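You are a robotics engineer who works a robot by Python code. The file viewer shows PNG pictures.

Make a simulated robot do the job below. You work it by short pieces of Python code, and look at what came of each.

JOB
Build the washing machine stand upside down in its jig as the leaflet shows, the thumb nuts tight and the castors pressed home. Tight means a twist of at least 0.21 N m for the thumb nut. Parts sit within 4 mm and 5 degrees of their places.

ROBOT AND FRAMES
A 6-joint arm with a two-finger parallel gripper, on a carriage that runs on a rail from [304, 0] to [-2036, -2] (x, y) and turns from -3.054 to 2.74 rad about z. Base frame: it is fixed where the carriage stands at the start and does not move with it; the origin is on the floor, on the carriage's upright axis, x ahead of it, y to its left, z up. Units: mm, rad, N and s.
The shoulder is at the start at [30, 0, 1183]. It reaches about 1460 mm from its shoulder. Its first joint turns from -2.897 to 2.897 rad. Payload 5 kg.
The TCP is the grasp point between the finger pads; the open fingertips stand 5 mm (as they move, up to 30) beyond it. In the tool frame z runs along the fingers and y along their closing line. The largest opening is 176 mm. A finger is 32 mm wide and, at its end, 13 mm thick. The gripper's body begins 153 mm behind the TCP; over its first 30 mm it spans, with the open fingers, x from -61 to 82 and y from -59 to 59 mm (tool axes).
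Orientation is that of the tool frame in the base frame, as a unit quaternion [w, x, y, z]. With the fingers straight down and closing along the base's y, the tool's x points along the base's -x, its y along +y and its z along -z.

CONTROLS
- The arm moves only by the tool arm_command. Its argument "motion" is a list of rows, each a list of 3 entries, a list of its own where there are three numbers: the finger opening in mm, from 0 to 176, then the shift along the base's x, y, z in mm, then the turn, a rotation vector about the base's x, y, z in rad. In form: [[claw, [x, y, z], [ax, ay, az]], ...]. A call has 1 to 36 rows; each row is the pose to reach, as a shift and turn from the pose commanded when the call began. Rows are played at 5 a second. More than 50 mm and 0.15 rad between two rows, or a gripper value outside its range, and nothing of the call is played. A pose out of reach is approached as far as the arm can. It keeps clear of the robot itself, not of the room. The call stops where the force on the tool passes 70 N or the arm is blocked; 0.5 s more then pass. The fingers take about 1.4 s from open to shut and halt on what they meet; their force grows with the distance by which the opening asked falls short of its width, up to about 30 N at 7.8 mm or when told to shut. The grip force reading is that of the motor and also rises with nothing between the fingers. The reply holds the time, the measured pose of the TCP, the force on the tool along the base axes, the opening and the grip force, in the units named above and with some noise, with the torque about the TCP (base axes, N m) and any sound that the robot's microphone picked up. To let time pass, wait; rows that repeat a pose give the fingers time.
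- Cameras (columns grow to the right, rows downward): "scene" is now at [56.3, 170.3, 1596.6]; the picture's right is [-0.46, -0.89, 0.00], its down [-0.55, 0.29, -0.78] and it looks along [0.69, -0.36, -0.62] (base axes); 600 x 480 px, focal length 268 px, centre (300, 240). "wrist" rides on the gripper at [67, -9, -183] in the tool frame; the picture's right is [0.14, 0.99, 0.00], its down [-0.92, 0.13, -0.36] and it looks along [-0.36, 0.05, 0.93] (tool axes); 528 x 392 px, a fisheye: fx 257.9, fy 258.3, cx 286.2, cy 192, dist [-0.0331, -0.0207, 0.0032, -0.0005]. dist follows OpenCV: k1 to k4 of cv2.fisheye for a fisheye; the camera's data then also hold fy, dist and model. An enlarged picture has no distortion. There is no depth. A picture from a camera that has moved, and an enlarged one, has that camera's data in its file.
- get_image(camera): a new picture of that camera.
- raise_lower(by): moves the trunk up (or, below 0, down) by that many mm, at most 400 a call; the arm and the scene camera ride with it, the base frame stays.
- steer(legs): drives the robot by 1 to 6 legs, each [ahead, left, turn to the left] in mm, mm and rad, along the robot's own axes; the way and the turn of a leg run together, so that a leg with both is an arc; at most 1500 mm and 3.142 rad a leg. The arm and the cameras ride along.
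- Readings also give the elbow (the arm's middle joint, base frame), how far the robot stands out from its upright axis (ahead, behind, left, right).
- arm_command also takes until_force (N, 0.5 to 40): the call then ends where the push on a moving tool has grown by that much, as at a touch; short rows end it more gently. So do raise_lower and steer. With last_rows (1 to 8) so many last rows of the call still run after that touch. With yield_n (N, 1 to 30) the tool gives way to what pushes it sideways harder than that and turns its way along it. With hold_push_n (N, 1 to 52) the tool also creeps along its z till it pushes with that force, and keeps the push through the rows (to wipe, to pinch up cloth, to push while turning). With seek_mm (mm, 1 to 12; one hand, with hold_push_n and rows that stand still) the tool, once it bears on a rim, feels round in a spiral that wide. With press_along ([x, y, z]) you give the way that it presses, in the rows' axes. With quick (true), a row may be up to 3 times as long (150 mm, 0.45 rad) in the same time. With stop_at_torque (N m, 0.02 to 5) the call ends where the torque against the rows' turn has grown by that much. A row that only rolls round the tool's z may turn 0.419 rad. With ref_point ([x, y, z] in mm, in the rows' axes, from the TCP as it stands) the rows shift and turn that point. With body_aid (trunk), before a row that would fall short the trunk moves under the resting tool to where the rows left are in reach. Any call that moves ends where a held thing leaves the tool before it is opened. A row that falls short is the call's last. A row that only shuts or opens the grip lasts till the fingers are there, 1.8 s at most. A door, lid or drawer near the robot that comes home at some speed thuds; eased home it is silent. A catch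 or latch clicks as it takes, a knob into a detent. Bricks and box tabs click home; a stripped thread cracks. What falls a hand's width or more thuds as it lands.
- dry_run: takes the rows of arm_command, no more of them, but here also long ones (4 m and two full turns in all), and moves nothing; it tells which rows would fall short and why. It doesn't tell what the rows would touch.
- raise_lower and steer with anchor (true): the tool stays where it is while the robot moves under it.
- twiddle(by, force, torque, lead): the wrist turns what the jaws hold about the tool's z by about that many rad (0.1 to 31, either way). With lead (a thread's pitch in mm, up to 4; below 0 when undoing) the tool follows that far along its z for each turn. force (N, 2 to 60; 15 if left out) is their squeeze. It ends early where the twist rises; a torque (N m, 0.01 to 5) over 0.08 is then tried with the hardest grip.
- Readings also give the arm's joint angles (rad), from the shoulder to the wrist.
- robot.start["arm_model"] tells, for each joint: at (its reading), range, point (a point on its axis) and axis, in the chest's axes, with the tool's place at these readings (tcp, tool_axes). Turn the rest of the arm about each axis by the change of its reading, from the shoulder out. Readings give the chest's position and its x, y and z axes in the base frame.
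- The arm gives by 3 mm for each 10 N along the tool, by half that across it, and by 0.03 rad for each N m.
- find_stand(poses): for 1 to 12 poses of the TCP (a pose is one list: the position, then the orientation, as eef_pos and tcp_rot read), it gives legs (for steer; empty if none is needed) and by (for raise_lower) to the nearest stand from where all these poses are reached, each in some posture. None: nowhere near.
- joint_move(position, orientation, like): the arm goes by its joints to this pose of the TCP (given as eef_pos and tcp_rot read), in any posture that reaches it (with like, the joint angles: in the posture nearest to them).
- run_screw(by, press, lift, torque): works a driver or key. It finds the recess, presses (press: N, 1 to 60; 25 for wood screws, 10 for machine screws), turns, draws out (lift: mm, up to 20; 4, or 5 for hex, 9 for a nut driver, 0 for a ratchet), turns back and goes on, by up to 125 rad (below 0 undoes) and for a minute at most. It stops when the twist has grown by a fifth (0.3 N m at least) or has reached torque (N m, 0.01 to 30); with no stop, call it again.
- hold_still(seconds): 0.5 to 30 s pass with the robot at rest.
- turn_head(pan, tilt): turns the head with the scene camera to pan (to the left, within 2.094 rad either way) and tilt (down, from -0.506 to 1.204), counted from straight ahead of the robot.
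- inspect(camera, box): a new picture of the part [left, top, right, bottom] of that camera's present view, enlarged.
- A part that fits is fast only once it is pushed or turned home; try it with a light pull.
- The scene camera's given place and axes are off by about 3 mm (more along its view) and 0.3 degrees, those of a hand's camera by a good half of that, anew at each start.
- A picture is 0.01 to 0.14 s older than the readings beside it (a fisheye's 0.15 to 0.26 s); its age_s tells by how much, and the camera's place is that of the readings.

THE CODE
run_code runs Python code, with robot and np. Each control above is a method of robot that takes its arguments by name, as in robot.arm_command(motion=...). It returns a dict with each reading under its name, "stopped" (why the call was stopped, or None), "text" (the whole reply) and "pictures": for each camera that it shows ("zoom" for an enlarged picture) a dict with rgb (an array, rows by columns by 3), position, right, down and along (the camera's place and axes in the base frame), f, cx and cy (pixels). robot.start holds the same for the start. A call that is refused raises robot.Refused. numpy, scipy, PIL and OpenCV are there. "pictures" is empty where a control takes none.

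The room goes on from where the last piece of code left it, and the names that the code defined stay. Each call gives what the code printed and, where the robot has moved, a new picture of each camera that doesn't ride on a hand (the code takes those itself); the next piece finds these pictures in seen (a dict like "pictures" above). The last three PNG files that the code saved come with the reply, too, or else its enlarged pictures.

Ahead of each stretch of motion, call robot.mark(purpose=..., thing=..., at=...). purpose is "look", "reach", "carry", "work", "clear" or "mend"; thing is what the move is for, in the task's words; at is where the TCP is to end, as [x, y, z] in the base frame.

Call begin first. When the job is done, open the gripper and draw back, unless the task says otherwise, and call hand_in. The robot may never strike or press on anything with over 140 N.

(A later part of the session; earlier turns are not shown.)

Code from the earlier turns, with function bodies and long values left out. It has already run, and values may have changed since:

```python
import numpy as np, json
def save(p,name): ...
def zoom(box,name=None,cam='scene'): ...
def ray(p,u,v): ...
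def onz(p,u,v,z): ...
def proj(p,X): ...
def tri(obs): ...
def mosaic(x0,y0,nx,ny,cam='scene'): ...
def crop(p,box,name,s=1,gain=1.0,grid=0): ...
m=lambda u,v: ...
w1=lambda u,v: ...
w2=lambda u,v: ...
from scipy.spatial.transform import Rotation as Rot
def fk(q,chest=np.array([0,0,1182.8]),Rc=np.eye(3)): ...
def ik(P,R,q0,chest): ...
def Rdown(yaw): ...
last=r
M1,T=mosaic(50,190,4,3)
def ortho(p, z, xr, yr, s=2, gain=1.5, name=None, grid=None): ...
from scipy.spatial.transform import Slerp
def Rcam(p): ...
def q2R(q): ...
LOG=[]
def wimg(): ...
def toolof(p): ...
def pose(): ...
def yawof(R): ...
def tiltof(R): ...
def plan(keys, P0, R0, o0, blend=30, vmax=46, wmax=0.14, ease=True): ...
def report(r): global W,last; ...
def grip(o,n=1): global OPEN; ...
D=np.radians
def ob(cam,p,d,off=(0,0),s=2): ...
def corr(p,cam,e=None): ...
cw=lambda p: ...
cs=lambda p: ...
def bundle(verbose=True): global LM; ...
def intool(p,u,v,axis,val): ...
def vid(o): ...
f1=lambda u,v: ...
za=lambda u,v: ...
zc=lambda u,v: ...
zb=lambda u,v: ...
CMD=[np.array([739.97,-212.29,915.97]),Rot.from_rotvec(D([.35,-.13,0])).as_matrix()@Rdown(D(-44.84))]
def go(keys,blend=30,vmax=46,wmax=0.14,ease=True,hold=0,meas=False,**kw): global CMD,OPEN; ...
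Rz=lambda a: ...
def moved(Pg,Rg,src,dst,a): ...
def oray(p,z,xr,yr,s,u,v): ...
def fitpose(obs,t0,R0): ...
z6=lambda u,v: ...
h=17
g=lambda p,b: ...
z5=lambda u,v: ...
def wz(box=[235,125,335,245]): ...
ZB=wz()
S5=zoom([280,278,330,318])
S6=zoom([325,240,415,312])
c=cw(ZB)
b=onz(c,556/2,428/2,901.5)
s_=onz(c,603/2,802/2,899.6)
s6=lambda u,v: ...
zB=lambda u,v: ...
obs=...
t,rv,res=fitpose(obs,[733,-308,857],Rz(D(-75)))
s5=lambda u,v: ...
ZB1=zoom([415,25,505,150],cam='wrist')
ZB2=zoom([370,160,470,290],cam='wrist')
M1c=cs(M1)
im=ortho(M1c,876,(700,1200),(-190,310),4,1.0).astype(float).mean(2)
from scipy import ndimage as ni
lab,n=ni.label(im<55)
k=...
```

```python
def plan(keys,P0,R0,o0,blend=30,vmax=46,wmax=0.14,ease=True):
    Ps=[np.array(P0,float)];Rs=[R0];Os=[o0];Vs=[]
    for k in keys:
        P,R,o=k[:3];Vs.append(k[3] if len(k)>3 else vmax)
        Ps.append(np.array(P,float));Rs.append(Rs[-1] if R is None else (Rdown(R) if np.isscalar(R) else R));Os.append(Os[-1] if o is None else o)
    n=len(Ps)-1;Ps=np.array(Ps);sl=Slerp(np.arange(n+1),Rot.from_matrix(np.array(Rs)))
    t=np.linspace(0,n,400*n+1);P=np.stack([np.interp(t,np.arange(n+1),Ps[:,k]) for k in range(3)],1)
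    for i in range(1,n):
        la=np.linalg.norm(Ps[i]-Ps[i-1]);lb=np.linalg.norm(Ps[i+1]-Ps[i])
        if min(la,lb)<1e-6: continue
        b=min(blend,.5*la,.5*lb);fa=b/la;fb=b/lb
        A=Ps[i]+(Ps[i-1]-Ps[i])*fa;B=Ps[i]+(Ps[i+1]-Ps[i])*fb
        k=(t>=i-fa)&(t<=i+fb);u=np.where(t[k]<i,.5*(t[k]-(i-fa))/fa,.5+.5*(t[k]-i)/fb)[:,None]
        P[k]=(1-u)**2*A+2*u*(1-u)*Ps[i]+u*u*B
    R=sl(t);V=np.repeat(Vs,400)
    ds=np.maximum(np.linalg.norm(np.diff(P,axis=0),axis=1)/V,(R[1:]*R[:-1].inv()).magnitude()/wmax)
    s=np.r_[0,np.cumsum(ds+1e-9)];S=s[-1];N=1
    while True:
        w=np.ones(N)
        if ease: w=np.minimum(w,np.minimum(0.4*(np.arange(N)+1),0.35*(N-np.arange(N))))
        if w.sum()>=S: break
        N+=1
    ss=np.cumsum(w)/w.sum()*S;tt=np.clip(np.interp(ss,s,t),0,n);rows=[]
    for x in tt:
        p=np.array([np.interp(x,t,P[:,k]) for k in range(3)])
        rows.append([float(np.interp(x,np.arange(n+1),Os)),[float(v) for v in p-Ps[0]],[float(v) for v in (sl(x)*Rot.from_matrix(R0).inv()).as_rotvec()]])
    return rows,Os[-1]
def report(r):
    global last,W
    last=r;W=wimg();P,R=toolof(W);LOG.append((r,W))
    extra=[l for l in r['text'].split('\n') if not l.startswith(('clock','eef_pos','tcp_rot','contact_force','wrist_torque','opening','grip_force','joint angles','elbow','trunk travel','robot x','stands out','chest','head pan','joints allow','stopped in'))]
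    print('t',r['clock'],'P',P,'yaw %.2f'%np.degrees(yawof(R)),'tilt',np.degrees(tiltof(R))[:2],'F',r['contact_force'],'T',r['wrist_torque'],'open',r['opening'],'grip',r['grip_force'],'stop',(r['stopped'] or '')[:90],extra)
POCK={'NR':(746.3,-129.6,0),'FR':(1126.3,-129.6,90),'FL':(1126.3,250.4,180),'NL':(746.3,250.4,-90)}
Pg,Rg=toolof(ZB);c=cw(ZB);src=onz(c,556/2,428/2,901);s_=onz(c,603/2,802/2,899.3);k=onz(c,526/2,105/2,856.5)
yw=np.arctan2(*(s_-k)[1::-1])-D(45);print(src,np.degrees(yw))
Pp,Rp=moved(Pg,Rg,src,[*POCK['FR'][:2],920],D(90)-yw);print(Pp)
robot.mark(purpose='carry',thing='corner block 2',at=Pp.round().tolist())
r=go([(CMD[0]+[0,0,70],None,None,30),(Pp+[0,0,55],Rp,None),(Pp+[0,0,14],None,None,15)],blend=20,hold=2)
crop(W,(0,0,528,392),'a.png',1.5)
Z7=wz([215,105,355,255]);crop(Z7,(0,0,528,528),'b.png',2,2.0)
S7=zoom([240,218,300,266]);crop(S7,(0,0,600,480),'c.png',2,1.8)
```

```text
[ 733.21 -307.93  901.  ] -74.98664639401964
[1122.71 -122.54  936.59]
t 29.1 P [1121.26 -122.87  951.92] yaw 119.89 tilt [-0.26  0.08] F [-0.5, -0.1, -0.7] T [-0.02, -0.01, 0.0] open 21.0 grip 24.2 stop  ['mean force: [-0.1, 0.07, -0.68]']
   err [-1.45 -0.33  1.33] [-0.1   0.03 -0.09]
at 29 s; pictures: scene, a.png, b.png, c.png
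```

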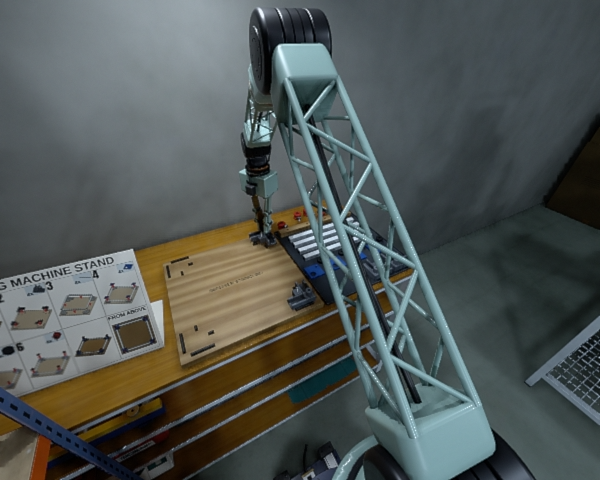

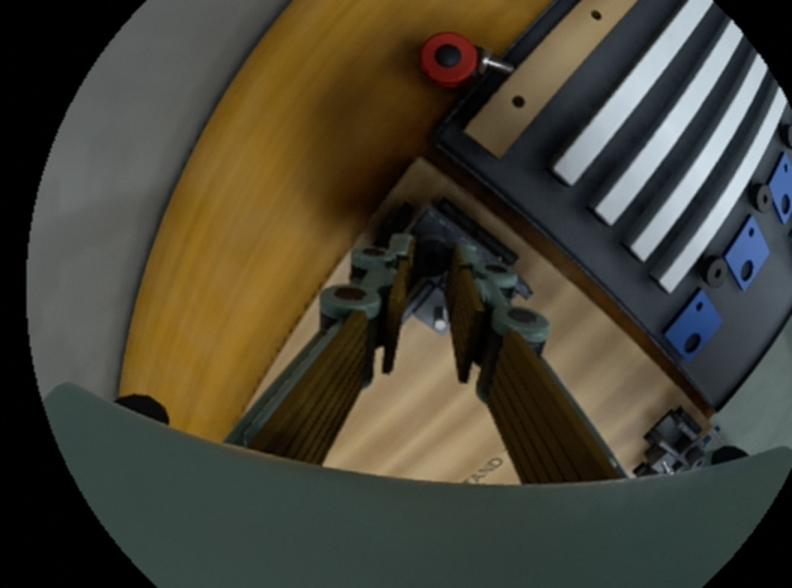

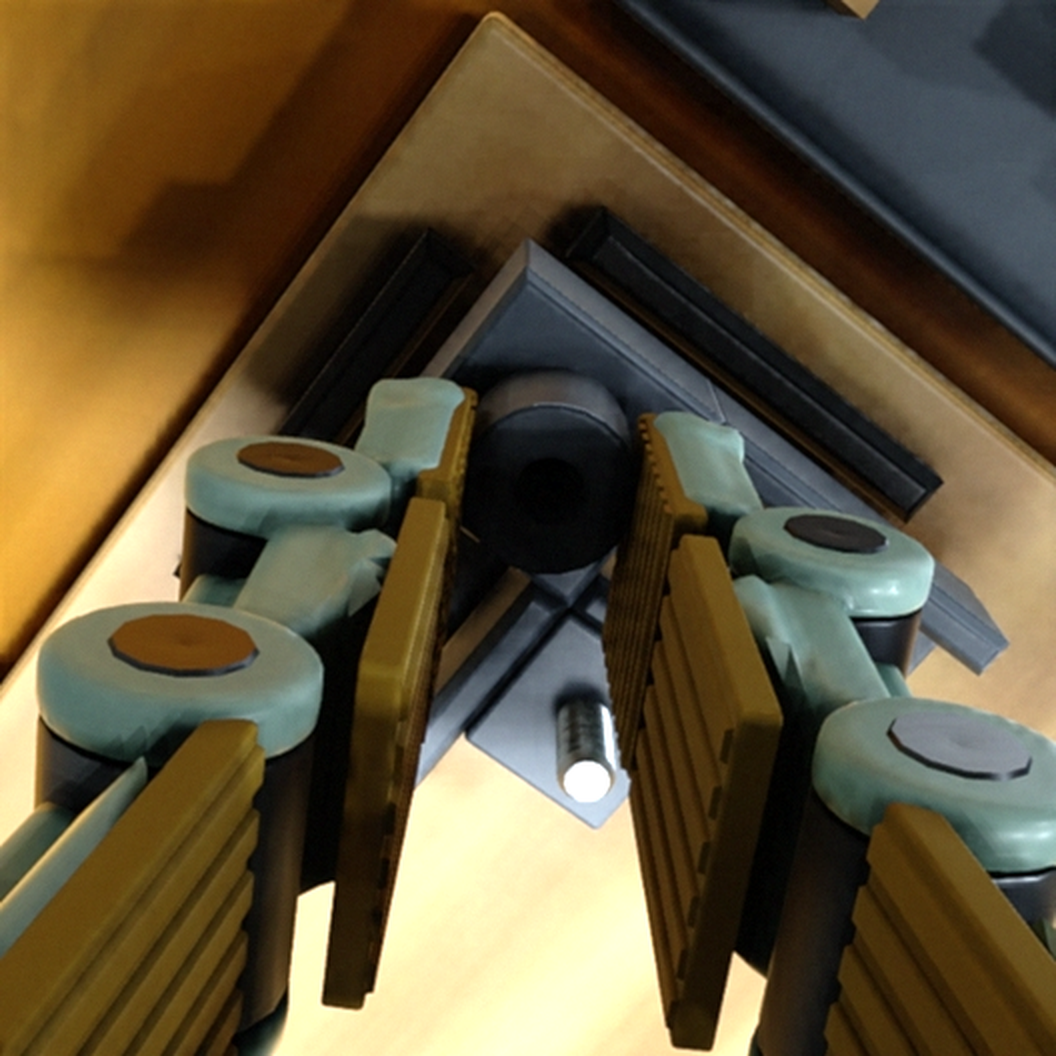

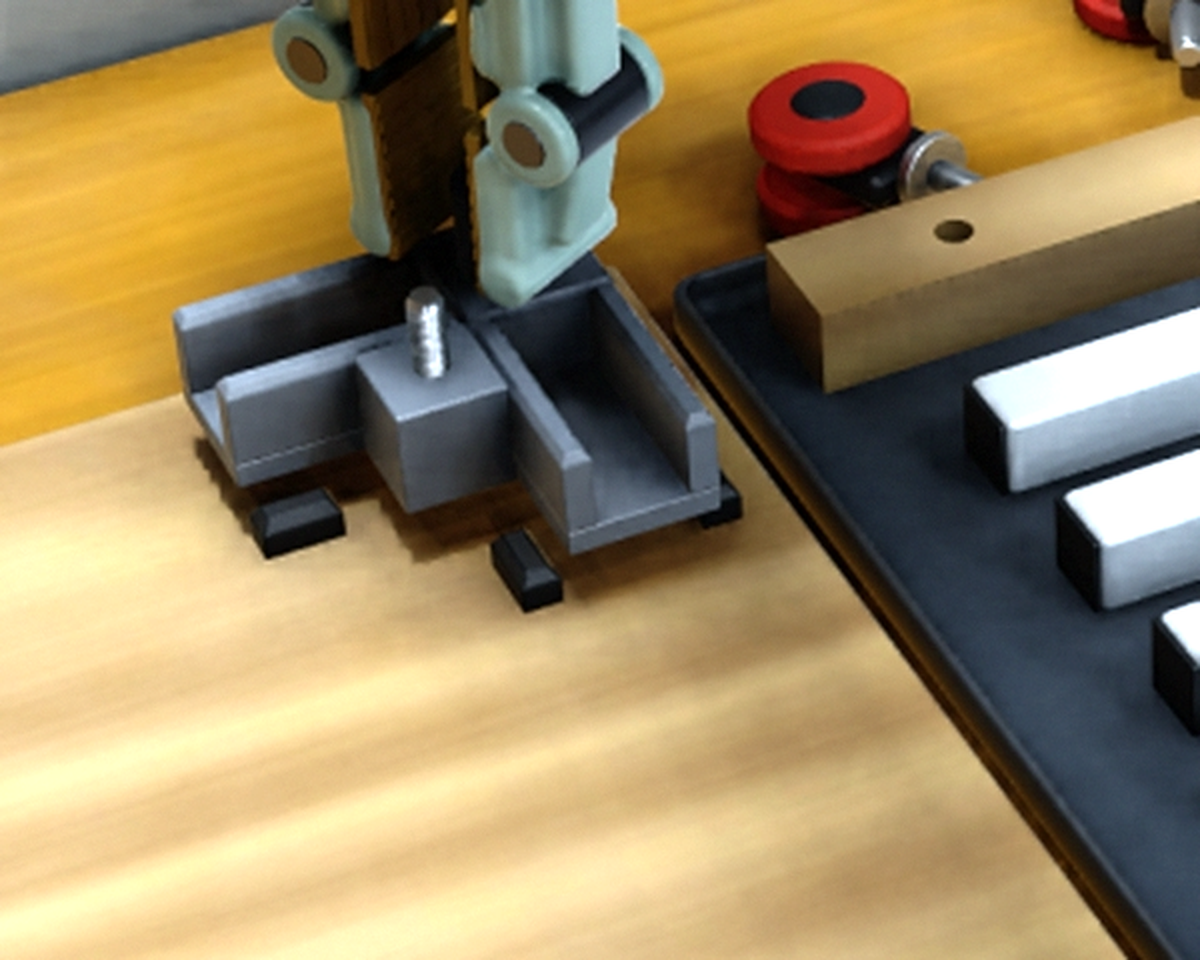

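```python
Z7b=wz([250,118,310,168]);crop(Z7b,(0,0,528,528),'a.png',2,3.5)
ZC1=wz([270,0,360,80]);crop(ZC1,(0,0,528,528),'b.png',2,1.5)
ZT=wz([355,95,500,245]);crop(ZT,(0,0,528,528),'c.png',2,1.2)
```

```text
at 29 s; pictures: a.png, b.png, c.png
```

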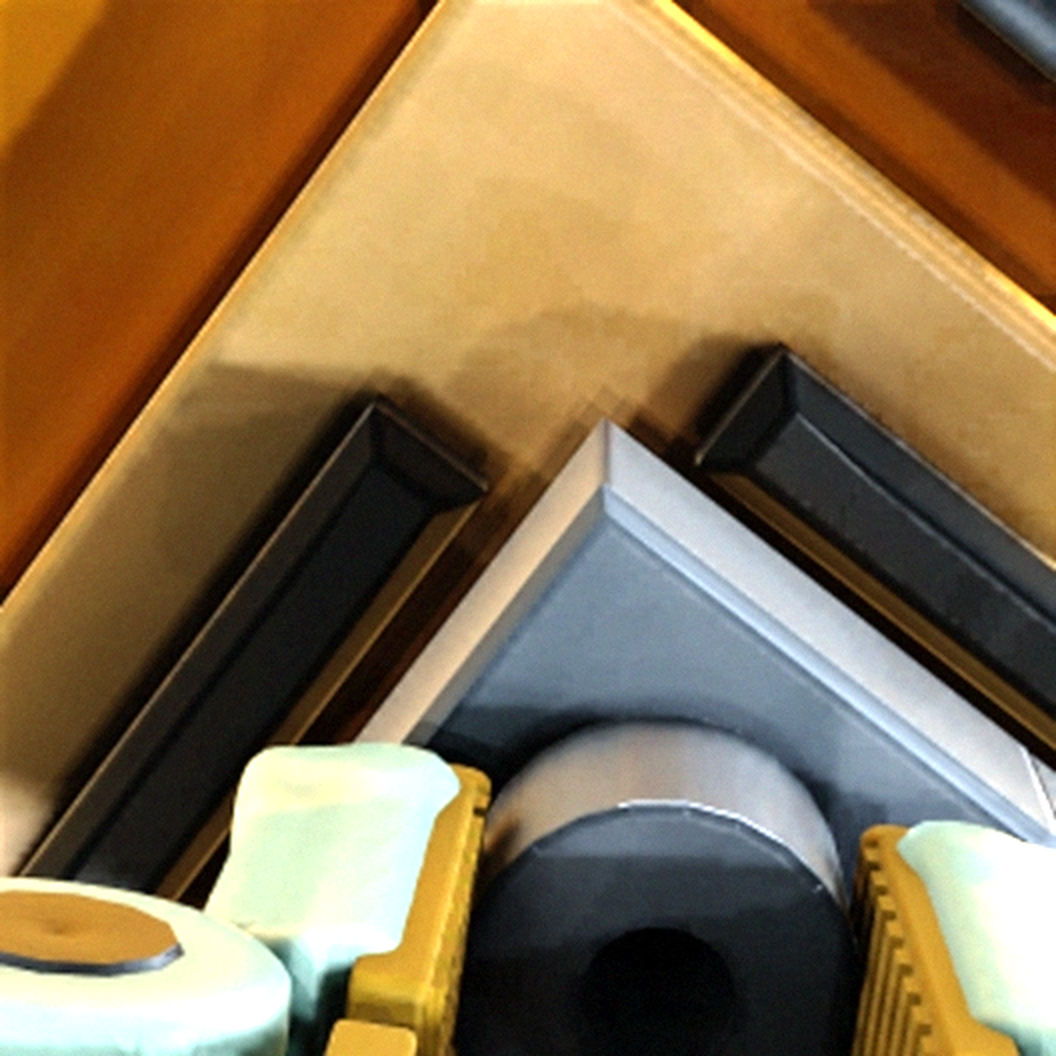

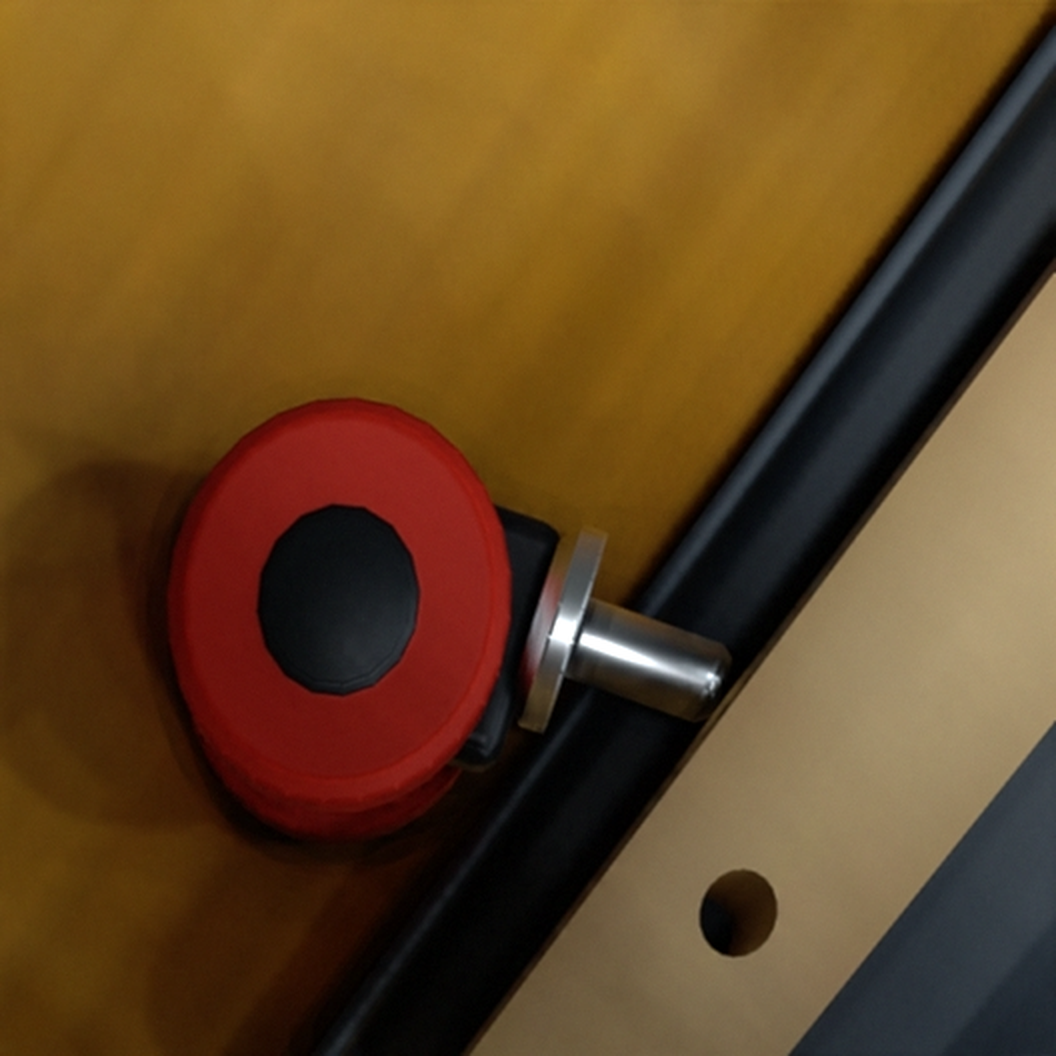

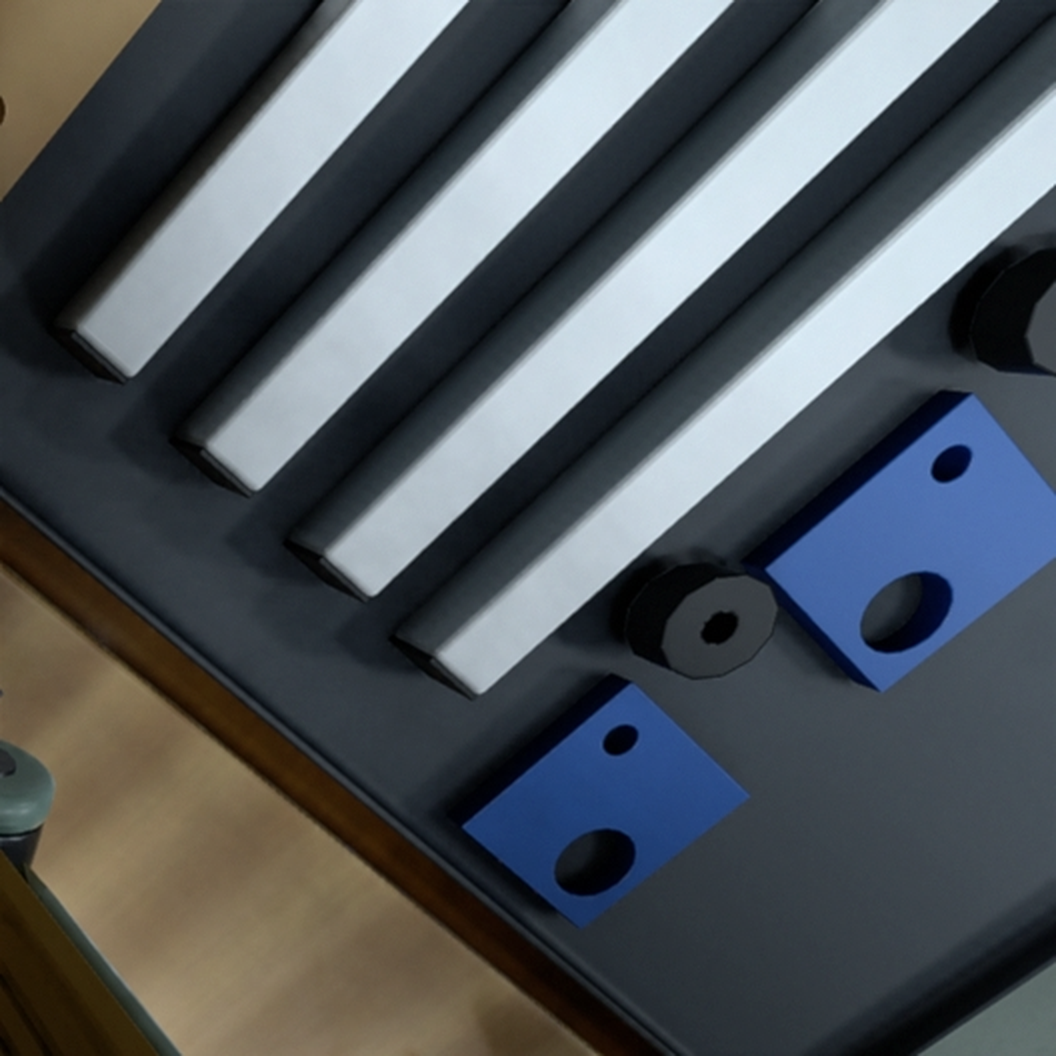

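```python
ob('w',ZT,dict(pAb=(594,862),pAs=(620,739),nA=(719,627),pBb=(906,612),pBs=(951,463)))
ob('w',ZC1,dict(rk1=(738,913),c1=(338,597)));ob('s',S7,dict(rk1=(953,231),c1=(827,98)))
ob('w',Z7,dict(h2=(586,781)));ob('s',S7,dict(h2=(425,297)))
bundle(False);print({k:LM[k] for k in ('rk1','c1','h2','pAb','nA','NRb','NRst','Cb','Db','NRs1','NRs2')})
z7=lambda u,v:(cw(Z7),u/2,v/2);z7b=lambda u,v:(cw(Z7b),u/2,v/2);s7=lambda u,v:(cs(S7),u/2,v/2)
obs=[((0,0,44.3),z7(548,490)),((29,29,42.4),z7(586,781)),((29,29,42.4),s7(425,297)),((-h,-h,0),z7b(606,417)),((69.5,h,0),s7(240,487)),((h,69.5,0),s7(572,556)),((-h,69.5,0),s7(720,509)),((41.5,41.5,0),s7(409,514))]
t,rv,res=fitpose(obs,[1126,-129,891],Rz(D(90)));print(t,rv,res)
print('guides top',[onz(*z7b(u,v),883) for u,v in [(439,510),(373,461),(745,470),(797,411)]],'shoulder',[onz(*z7b(u,v),879.5) for u,v in [(489,488),(378,397),(697,460),(781,344)]],[onz(*z7(u,v),879.5) for u,v in [(943,482),(906,522)]])
print('scene guides base',[onz(*s7(u,v),875.5) for u,v in [(267,559),(345,534),(526,612),(562,601)]])
```

```text
w [-0.71 -1.   -0.81] [-0.08  0.06 -0.01] sd [0.28 0.62 1.52] [0.04 0.04 0.03]
s [-1.87  2.4   3.65] [ 0.18  0.22 -0.02] sd [1.48 1.56 1.23] [0.06 0.07 0.06]
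rms px 0.4044461383254155 [('s', 'pAb', [0.3, 1.3]), ('s', 'Ds', [-1.3, 0.4]), ('w', 'nA', [0.9, 1.3]), ('w', 'pAb', [1.2, 0.3])]
{'rk1': array([1136.58, -239.48,  876.71]), 'c1': array([1192.58, -233.98,  880.79]), 'h2': array([1095.98, -100.71,  932.69]), 'pAb': array([ 851.89, -209.74,  862.05]), 'nA': array([ 899.83, -271.62,  873.48]), 'NRb': array([ 746.69, -130.42,  919.64]), 'NRst': array([ 775.71, -101.1 ,  918.1 ]), 'Cb': array([ 739.17, -413.39,  901.26]), 'Db': array([ 739.09, -513.13,  901.95]), 'NRs1': array([768.82, -70.4 , 883.69]), 'NRs2': array([ 805.46, -107.28,  883.46])}
[1124.68 -129.64  889.21] [ 0.07  0.1  -0.04] [ 0.33 -0.09  0.14 -0.36  0.07  0.96 -0.12  0.38  0.12 -0.06 -0.6  -0.37  0.12 -0.53 -0.11 -0.19]
guides top [array([1146.05, -135.11,  883.  ]), array([1151.22, -135.01,  883.  ]), array([1132.22, -149.07,  883.  ]), array([1131.93, -153.98,  883.  ])] shoulder [array([1144.1 , -137.64,  879.5 ]), array([1153.2 , -137.89,  879.5 ]), array([1134.61, -147.29,  879.5 ]), array([1134.92, -156.33,  879.5 ])] [array([1066.34, -155.86,  879.5 ]), array([1066.47, -147.44,  879.5 ])]
scene guides base [array([1099.19,  -61.33,  875.5 ]), array([1099.43,  -78.79,  875.5 ]), array([1057.93, -103.  ,  875.5 ]), array([1057.77, -110.98,  875.5 ])]
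at 29 s; pictures: none, as the robot has not moved
```

```python
def inhand(Zp,t,R): 
    P,Rt=toolof(Zp);return Rt.T@(np.array(t)-P),Rt.T@R
def held(H):
    P,R=pose();return P+R@H[0],R@H[1]
def align(H,xy,yaw,dz,tol=0.35,tries=2):
    # bring the held part's origin over xy while sinking dz
    for i in range(tries):
        t,R=held(H);e=np.r_[np.array(xy)-t[:2],0];a=0 if yaw is None else (yaw-np.arctan2(R[1,0],R[0,0])+np.pi)%(2*np.pi)-np.pi
        print('  held',t,'err',e[:2],np.degrees(a))
        if i>0 and np.abs(e).max()<tol and abs(a)<D(.3): return
        piv=CMD[0]+(t-pose()[0])
        go([(piv+Rz(a)@(CMD[0]-piv)+e+[0,0,dz if i==0 else -0.5],Rz(a)@CMD[1],None)],vmax=4,ease=False,hold=1)
    t,R=held(H);print('  held',t,'err',np.array(xy)-t[:2])
H=inhand(Z7,t,Rot.from_rotvec(D(rv)).as_matrix()@Rz(D(90)))
align(H,(1126.4,-129.6),D(90),-3.5)
r=go([(CMD[0]+[0,0,-13.5],None,None)],vmax=3,ease=False,until_force=4);print(held(H)[0])
S7=zoom([240,218,300,266]);crop(S7,(0,0,600,480),'c.png',1.5,1.8)
```

```text
held [1124.68 -129.64  889.21] err [1.72 0.04] 0.042926376731908175
t 29.8 P [1121.88 -122.24  946.95] yaw 119.91 tilt [-0.24  0.11] F [0.3, -0.6, -1.5] T [0.0, -0.02, -0.04] open 21.0 grip 24.6 stop  []
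   err [-2.54  0.26 -0.14] [-0.08  0.05 -0.12]
  held [1125.28 -128.99  884.24] err [ 1.12 -0.61] 0.0254635182482535
t 30.4 P [1122.88 -123.43  947.39] yaw 119.78 tilt [-0.2   0.11] F [0.3, -0.3, 0.0] T [-0.01, 0.03, 0.01] open 21.0 grip 24.4 stop  []
   err [-2.66 -0.32  0.8 ] [-0.05  0.05 -0.27]
  held [1126.26 -130.14  884.67] err [0.14 0.54]
t 32.0 P [1123.46 -122.76  938.73] yaw 119.75 tilt [-0.13  0.35] F [-1.2, 0.9, -1.0] T [0.0, 0.0, -0.07] open 21.0 grip 23.4 stop stopped in row 5: the force on the tool changed by as much as was asked; the commanded pos []
   err [0. 0. 0.] [0. 0. 0.]
[1126.58 -129.39  875.99]
at 32 s; pictures: scene, c.png
```

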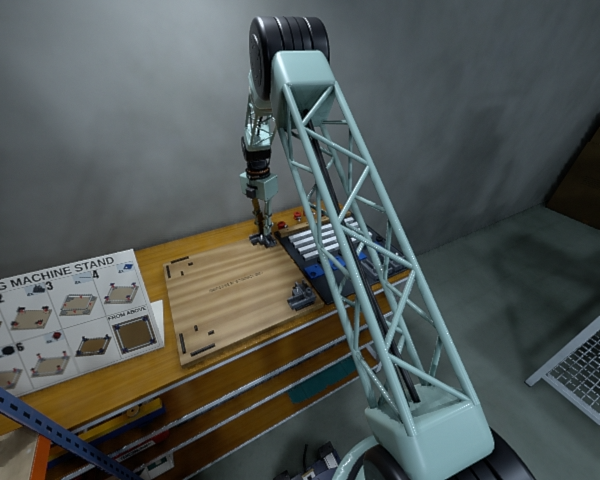

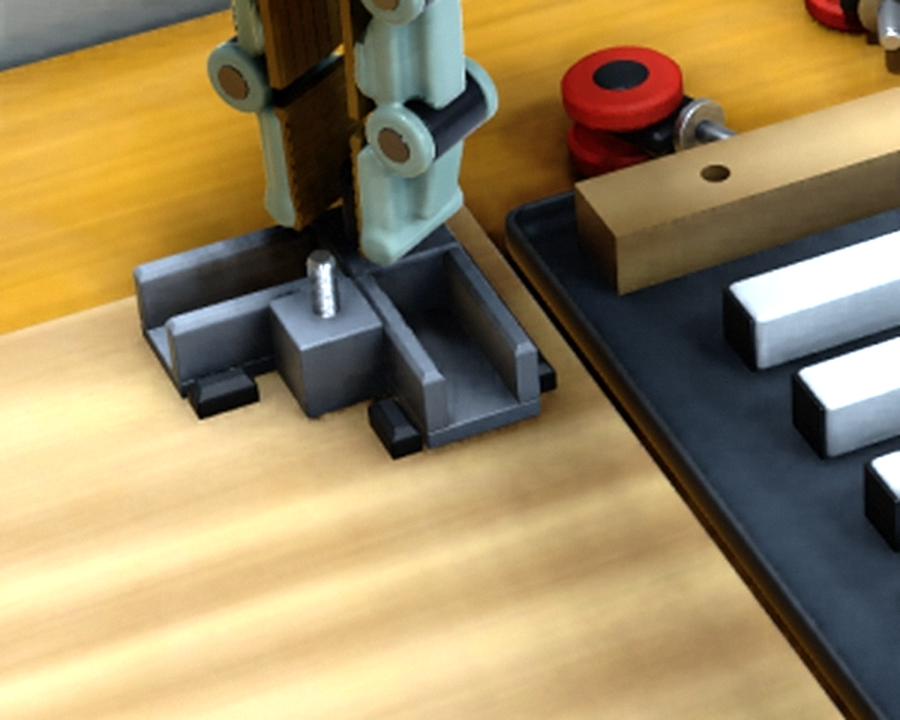

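```python
robot.mark(purpose='clear',thing='corner block 2',at=[1123,-123,990])
r=grip(38)
robot.mark(purpose='reach',thing='corner block 3',at=[739.3,-413.2,915])
p=CMD[0]
r=go([(p+[0,0,50],None,None,30),((739.6,-413.0,985),D(-30),None),((739.6,-413.0,914.5),None,36,22)],blend=25)
r=grip(12)
ZB=wz();crop(ZB,(0,0,528,528),'a.png',2,2.0)
```

```text
t 32.9 P [1125.13 -123.38  937.78] yaw 120.14 tilt [-0.33 -0.17] F [-0.2, -0.1, 0.3] T [-0.01, -0.01, 0.07] open 38.6 grip 0.0 stop  ['mean force: [-0.73, 0.3, 0.12]']
t 38.3 P [ 741.24 -413.39  912.66] yaw -29.53 tilt [0.2  0.42] F [-0.2, -0.3, 0.3] T [0.0, 0.0, -0.02] open 36.3 grip 0.0 stop  []
   err [ 1.64 -0.39 -1.84] [0.2  0.42 0.47]
t 39.0 P [ 741.16 -413.47  912.81] yaw -29.52 tilt [0.16 0.38] F [0.2, 0.8, -0.7] T [0.01, 0.0, -0.01] open 21.3 grip 24.0 stop  ['mean force: [-0.04, 0.01, -0.19]']
at 39 s; pictures: scene, a.png
```

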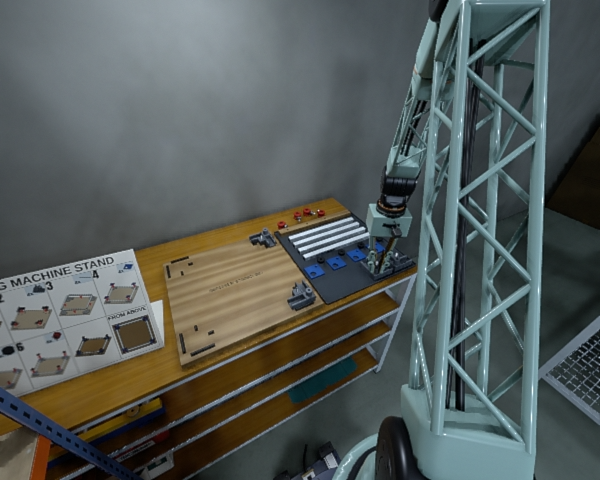

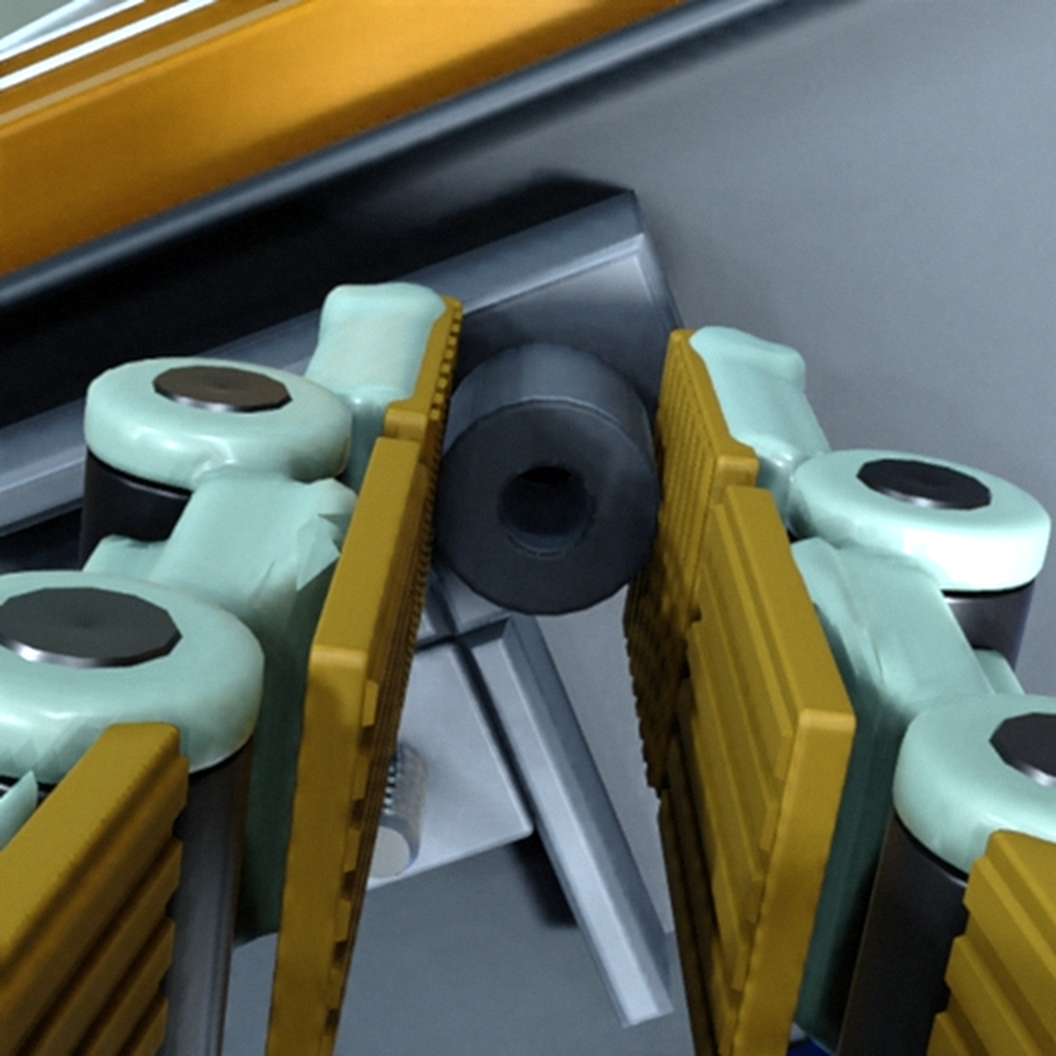

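```python
Pg,Rg=toolof(ZB);c=cw(ZB);src=onz(c,545/2,508/2,901);k=onz(c,632/2,190/2,856.5);e_=onz(c,627/2,1027/2,881.5)
yw=yawof(Rg)-D(60);print(src,k,e_,np.degrees(yw))
H=inhand(ZB,src-[0,0,44.5],Rz(yw))
Pp,Rp=moved(Pg,Rg,src,[*POCK['FL'][:2],920],D(-180)-yw);print(Pp)
robot.mark(purpose='carry',thing='corner block 3',at=Pp.round().tolist())
r=go([(CMD[0]+[0,0,85],None,None,30),(Pp+[0,0,65],Rp,None),(Pp+[0,0,14],None,None,15)],blend=20,hold=2)
Z7=wz([215,105,355,255]);crop(Z7,(0,0,528,528),'b.png',2,2.5)
S7=zoom([155,238,215,286]);crop(S7,(0,0,600,480),'c.png',2,1.8);print(held(H)[0])
```

```text
[ 739.73 -412.68  901.  ] [ 723.07 -395.73  856.5 ] [ 807.32 -429.14  881.5 ] -89.51690841646892
[1125.49  248.98  931.81]
t 44.5 P [1125.6   247.76  944.94] yaw -119.73 tilt [ 0.92 -0.39] F [-0.1, -0.1, -0.4] T [0.0, -0.05, 0.01] open 21.3 grip 23.8 stop  ['mean force: [0.58, 0.14, -0.75]']
   err [ 0.1  -1.22 -0.87] [ 0.54 -0.22  0.27]
[1126.61  249.71  888.65]
at 45 s; pictures: scene, b.png, c.png
```

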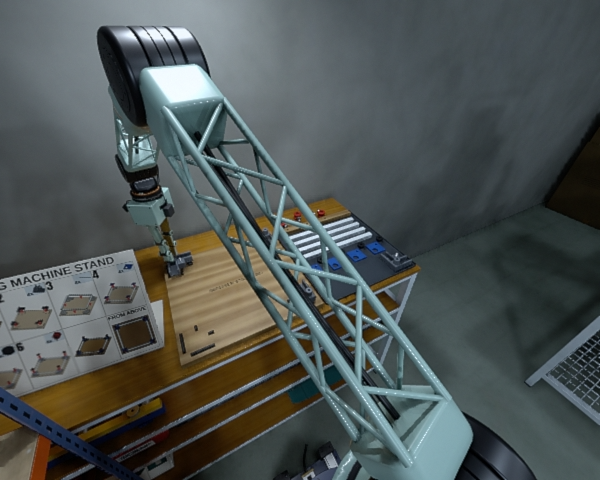

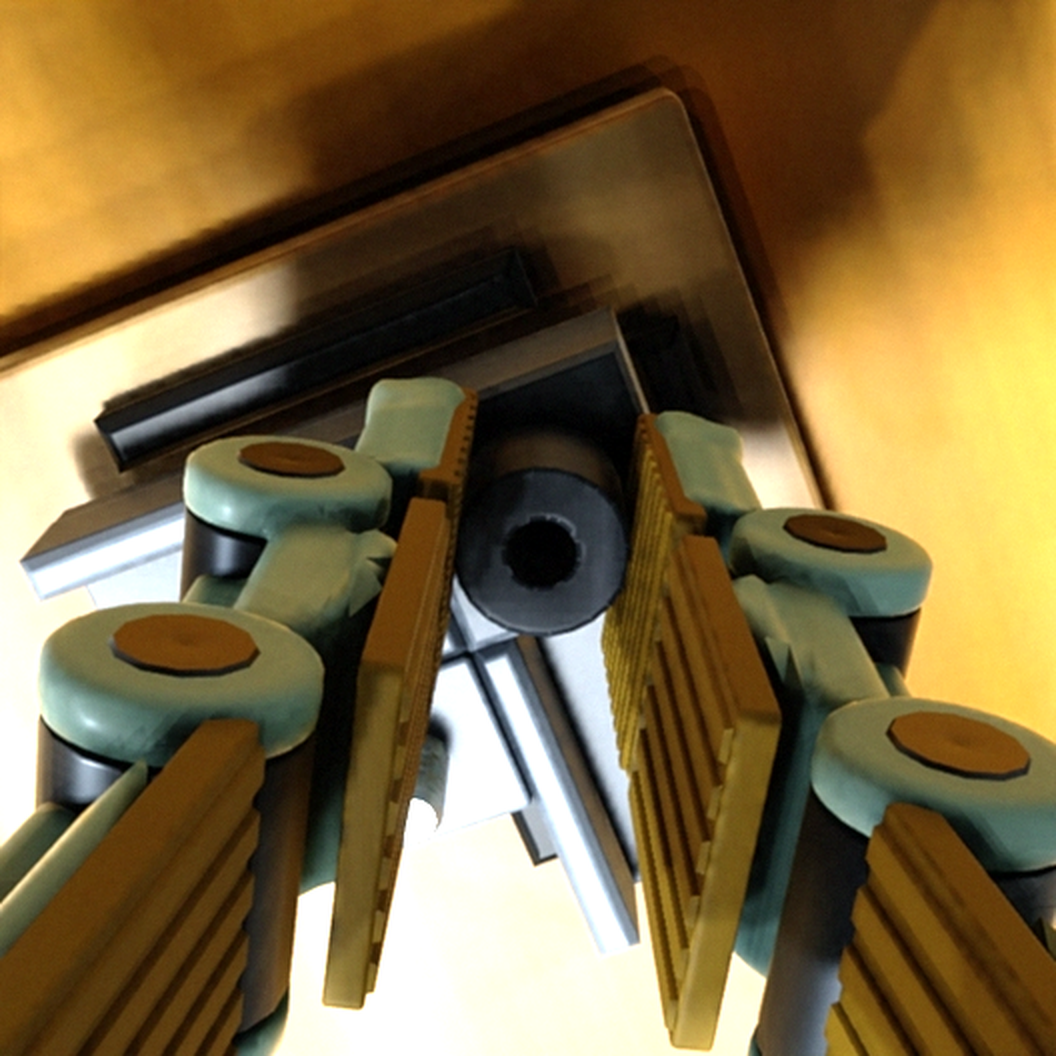

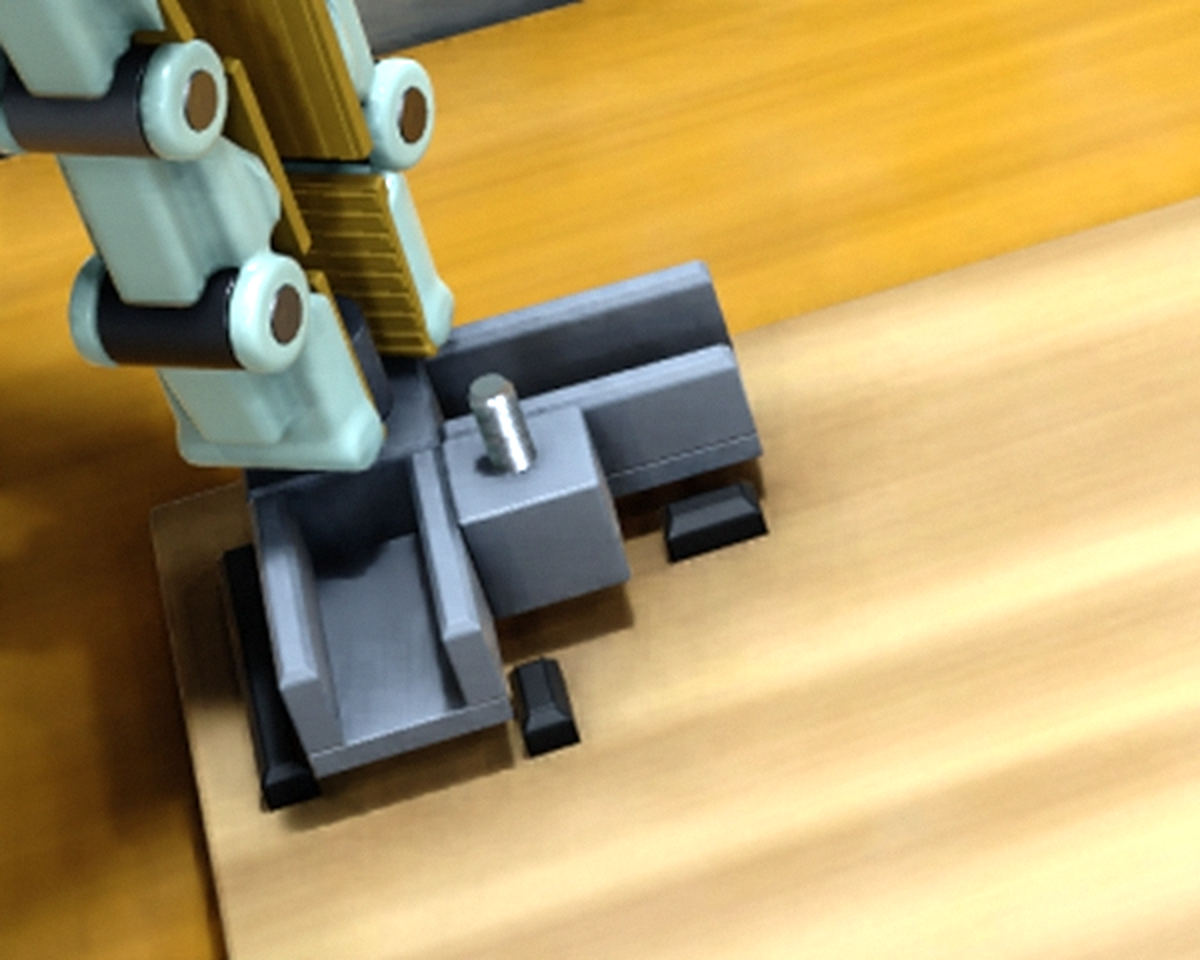

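```python
z7=lambda u,v:(cw(Z7),u/2,v/2);s7=lambda u,v:(cs(S7),u/2,v/2)
obs=[((0,0,44.3),z7(542,552)),((29,29,42.4),s7(488,386)),((-h,-h,0),z7(611,308)),((69.5,-h,0),s7(316,779)),((69.5,h,0),s7(511,720)),((h,69.5,0),s7(762,456)),((41.5,41.5,0),s7(630,580)),((69.5,-h,0),z7(64,510))]
t,rv,res=fitpose(obs,[1126,250,889],Rz(D(180)));print(t,rv,res)
print('wrist guides',[onz(*z7(u,v),879.5) for u,v in [(94,421),(122,472),(536,304),(518,249),(534,865)]],[onz(*z7(u,v),883) for u,v in [(112,433),(124,455)]])
print('scene guides base',[onz(*s7(u,v),875.5) for u,v in [(671,562),(767,534),(530,757),(580,742),(270,811),(319,796)]])
```

```text
[1126.48  248.81  887.07] [-0.11 -0.13 -1.38] [-0.04 -0.15  0.11  1.29  0.17  0.06 -0.3  -0.4   0.27 -0.6   0.02 -0.19 -0.1  -0.09 -0.2   0.13]
wrist guides [array([1065.43,  277.03,  879.5 ]), array([1065.79,  268.37,  879.5 ]), array([1133.56,  268.76,  879.5 ]), array([1134.08,  277.11,  879.5 ]), array([1098.96,  182.79,  879.5 ])] [array([1068.26,  274.86,  883.  ]), array([1068.41,  271.18,  883.  ])]
scene guides base [array([1099.14,  201.06,  875.5 ]), array([1098.61,  183.27,  875.5 ]), array([1057.6 ,  233.21,  875.5 ]), array([1057.33,  224.42,  875.5 ]), array([1065.33,  277.34,  875.5 ]), array([1065.17,  268.94,  875.5 ])]
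at 45 s; pictures: none, as the robot has not moved
```

```python
print([onz(*z7(u,v),888.6) for u,v in [(611,308),(64,510)]],[onz(*z7(u,v),912.5) for u,v in [(21,563),(41,601),(602,954),(637,942)]], onz(*z7(542,552),933))
print([onz(*s7(u,v),888.6) for u,v in [(316,779),(511,720),(762,456),(630,580)]])
print(held(H)[0],np.degrees(Rot.from_matrix(held(H)[1]@Rz(D(180))).as_rotvec()))
ortho(cw(Z7),912.5,(1030,1180),(160,300),7,2.2,'a.png',10)
```

```text
[array([1143.78,  265.78,  888.6 ]), array([1058.3 ,  267.82,  888.6 ])] [array([1058.59,  267.45,  912.5 ]), array([1058.57,  261.62,  912.5 ]), array([1109.45,  182.14,  912.5 ]), array([1114.93,  182.13,  912.5 ])] [1126.55  249.26  933.  ]
[array([1054.81,  267.08,  888.6 ]), array([1054.03,  233.67,  888.6 ]), array([1105.78,  179.79,  888.6 ]), array([1081.98,  208.19,  888.6 ])]
[1126.61  249.71  888.65] [ 0.54 -0.22  0.27]
at 45 s; pictures: a.png
```

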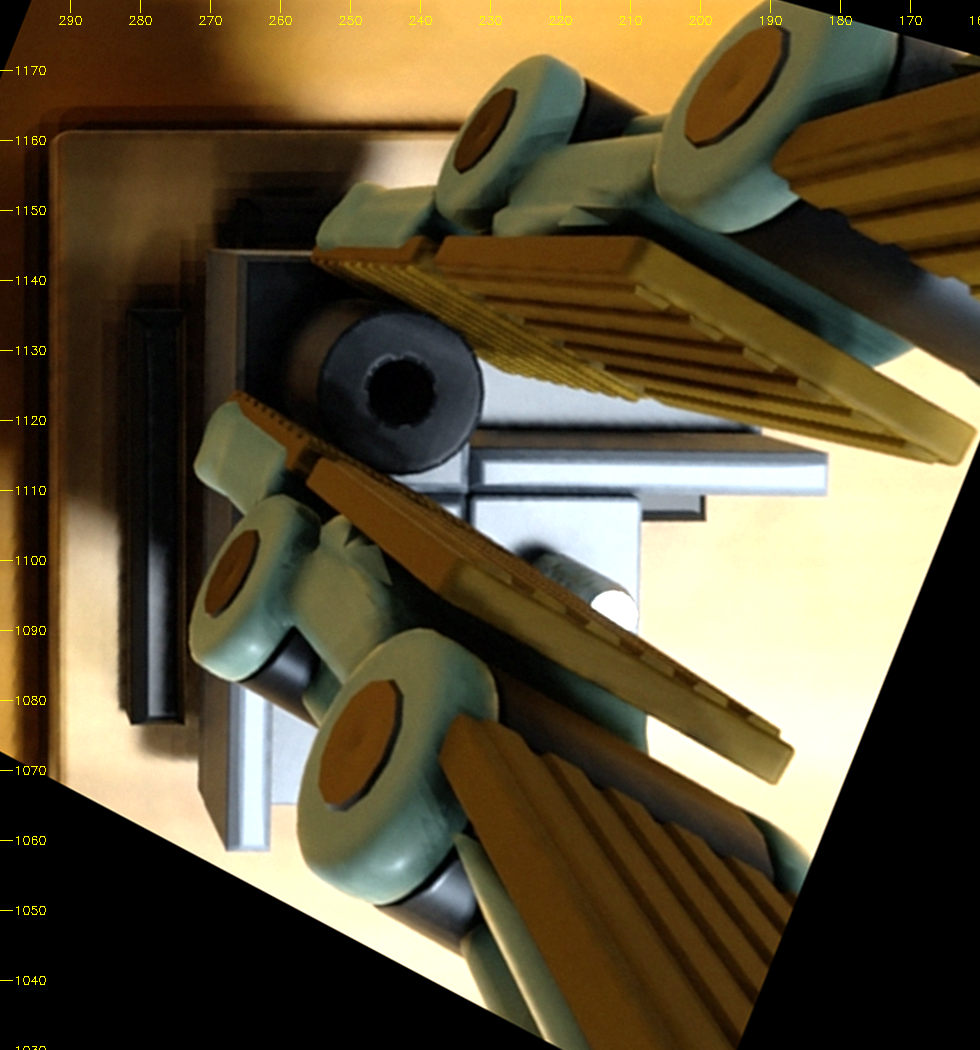

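```python
H=inhand(Z7,[1126.5,249.0,888.2],Rz(D(180-1.15)))
align(H,(1125.7,250.7),D(180.1),-2.5,tol=0.45)
r=go([(CMD[0]+[0,0,-14],None,None)],vmax=3,ease=False,until_force=4);print(held(H)[0])
S7=zoom([155,238,215,286]);crop(S7,(0,0,600,480),'c.png',1.5,1.8)
```

```text
held [1126.5  249.   888.2] err [-0.8  1.7] 1.250000000000024
t 45.2 P [1124.89  248.97  941.98] yaw -118.73 tilt [ 0.78 -0.41] F [0.1, 0.8, -0.1] T [0.02, 0.03, 0.01] open 21.3 grip 23.9 stop  []
   err [ 0.17 -1.69 -1.33] [ 0.39 -0.25  0.02]
  held [1125.82  250.08  885.24] err [-0.12  0.62] 0.2456318646848942
t 45.9 P [1124.34  250.07  942.42] yaw -118.28 tilt [ 0.93 -0.43] F [-0.3, 0.6, -1.0] T [0.01, -0.02, -0.01] open 21.3 grip 24.3 stop  []
   err [-0.27 -1.21 -0.39] [ 0.54 -0.27  0.22]
  held [1125.28  251.33  885.67] err [ 0.42 -0.63]
t 47.4 P [1124.04  249.89  932.51] yaw -118.20 tilt [ 0.76 -0.4 ] F [0.5, -0.2, 0.3] T [-0.03, 0.02, 0.01] open 21.3 grip 23.9 stop stopped in row 5: the force on the tool changed by as much as was asked; the commanded pos []
   err [0. 0. 0.] [0. 0. 0.]
[1124.95  250.99  875.76]
at 47 s; pictures: scene, c.png
```

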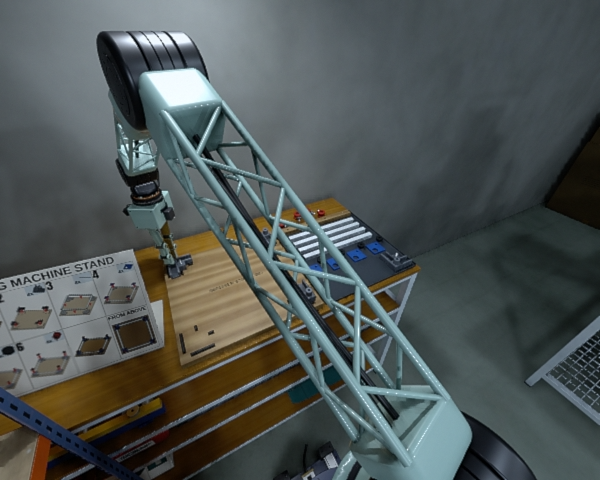

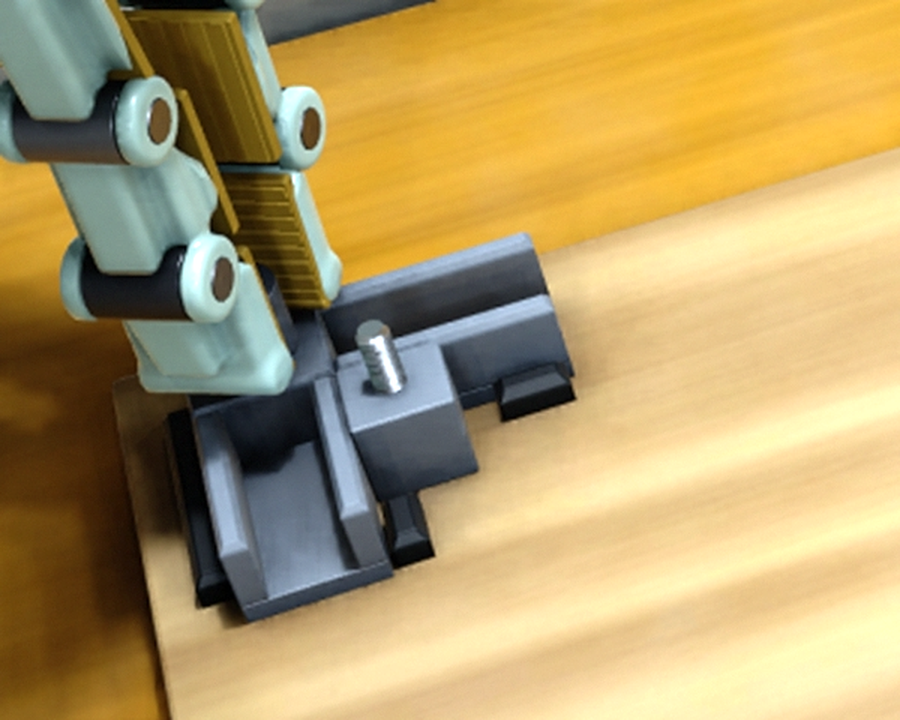

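```python
robot.mark(purpose='clear',thing='corner block 3',at=[1124,250,985])
r=grip(38)
robot.mark(purpose='reach',thing='corner block 4',at=[739.3,-513.0,915])
p=CMD[0]
r=go([(p+[0,0,55],None,None,30),((739.3,-512.8,988),D(-60),None),((739.3,-512.8,915),None,36,22)],blend=25)
r=grip(12)
ZB=wz();crop(ZB,(0,0,528,528),'a.png',2,2.0)
```

```text
t 48.0 P [1124.08  249.9   932.5 ] yaw -118.19 tilt [ 0.76 -0.41] F [0.5, 0.1, 0.6] T [0.01, -0.03, 0.0] open 38.4 grip 0.0 stop  ['mean force: [0.39, -0.08, -0.11]']
t 53.6 P [ 741.17 -511.91  916.02] yaw -59.79 tilt [-0.06  0.18] F [-0.4, 0.0, 0.6] T [0.0, 0.01, 0.01] open 36.0 grip 0.1 stop  []
   err [1.87 0.89 1.02] [-0.06  0.18  0.21]
t 54.4 P [ 741.63 -512.04  916.22] yaw -59.79 tilt [-0.07  0.2 ] F [-0.5, 0.0, 0.3] T [0.04, 0.01, 0.0] open 21.3 grip 24.7 stop  ['mean force: [0.18, -0.14, 0.2]']
at 54 s; pictures: scene, a.png
```

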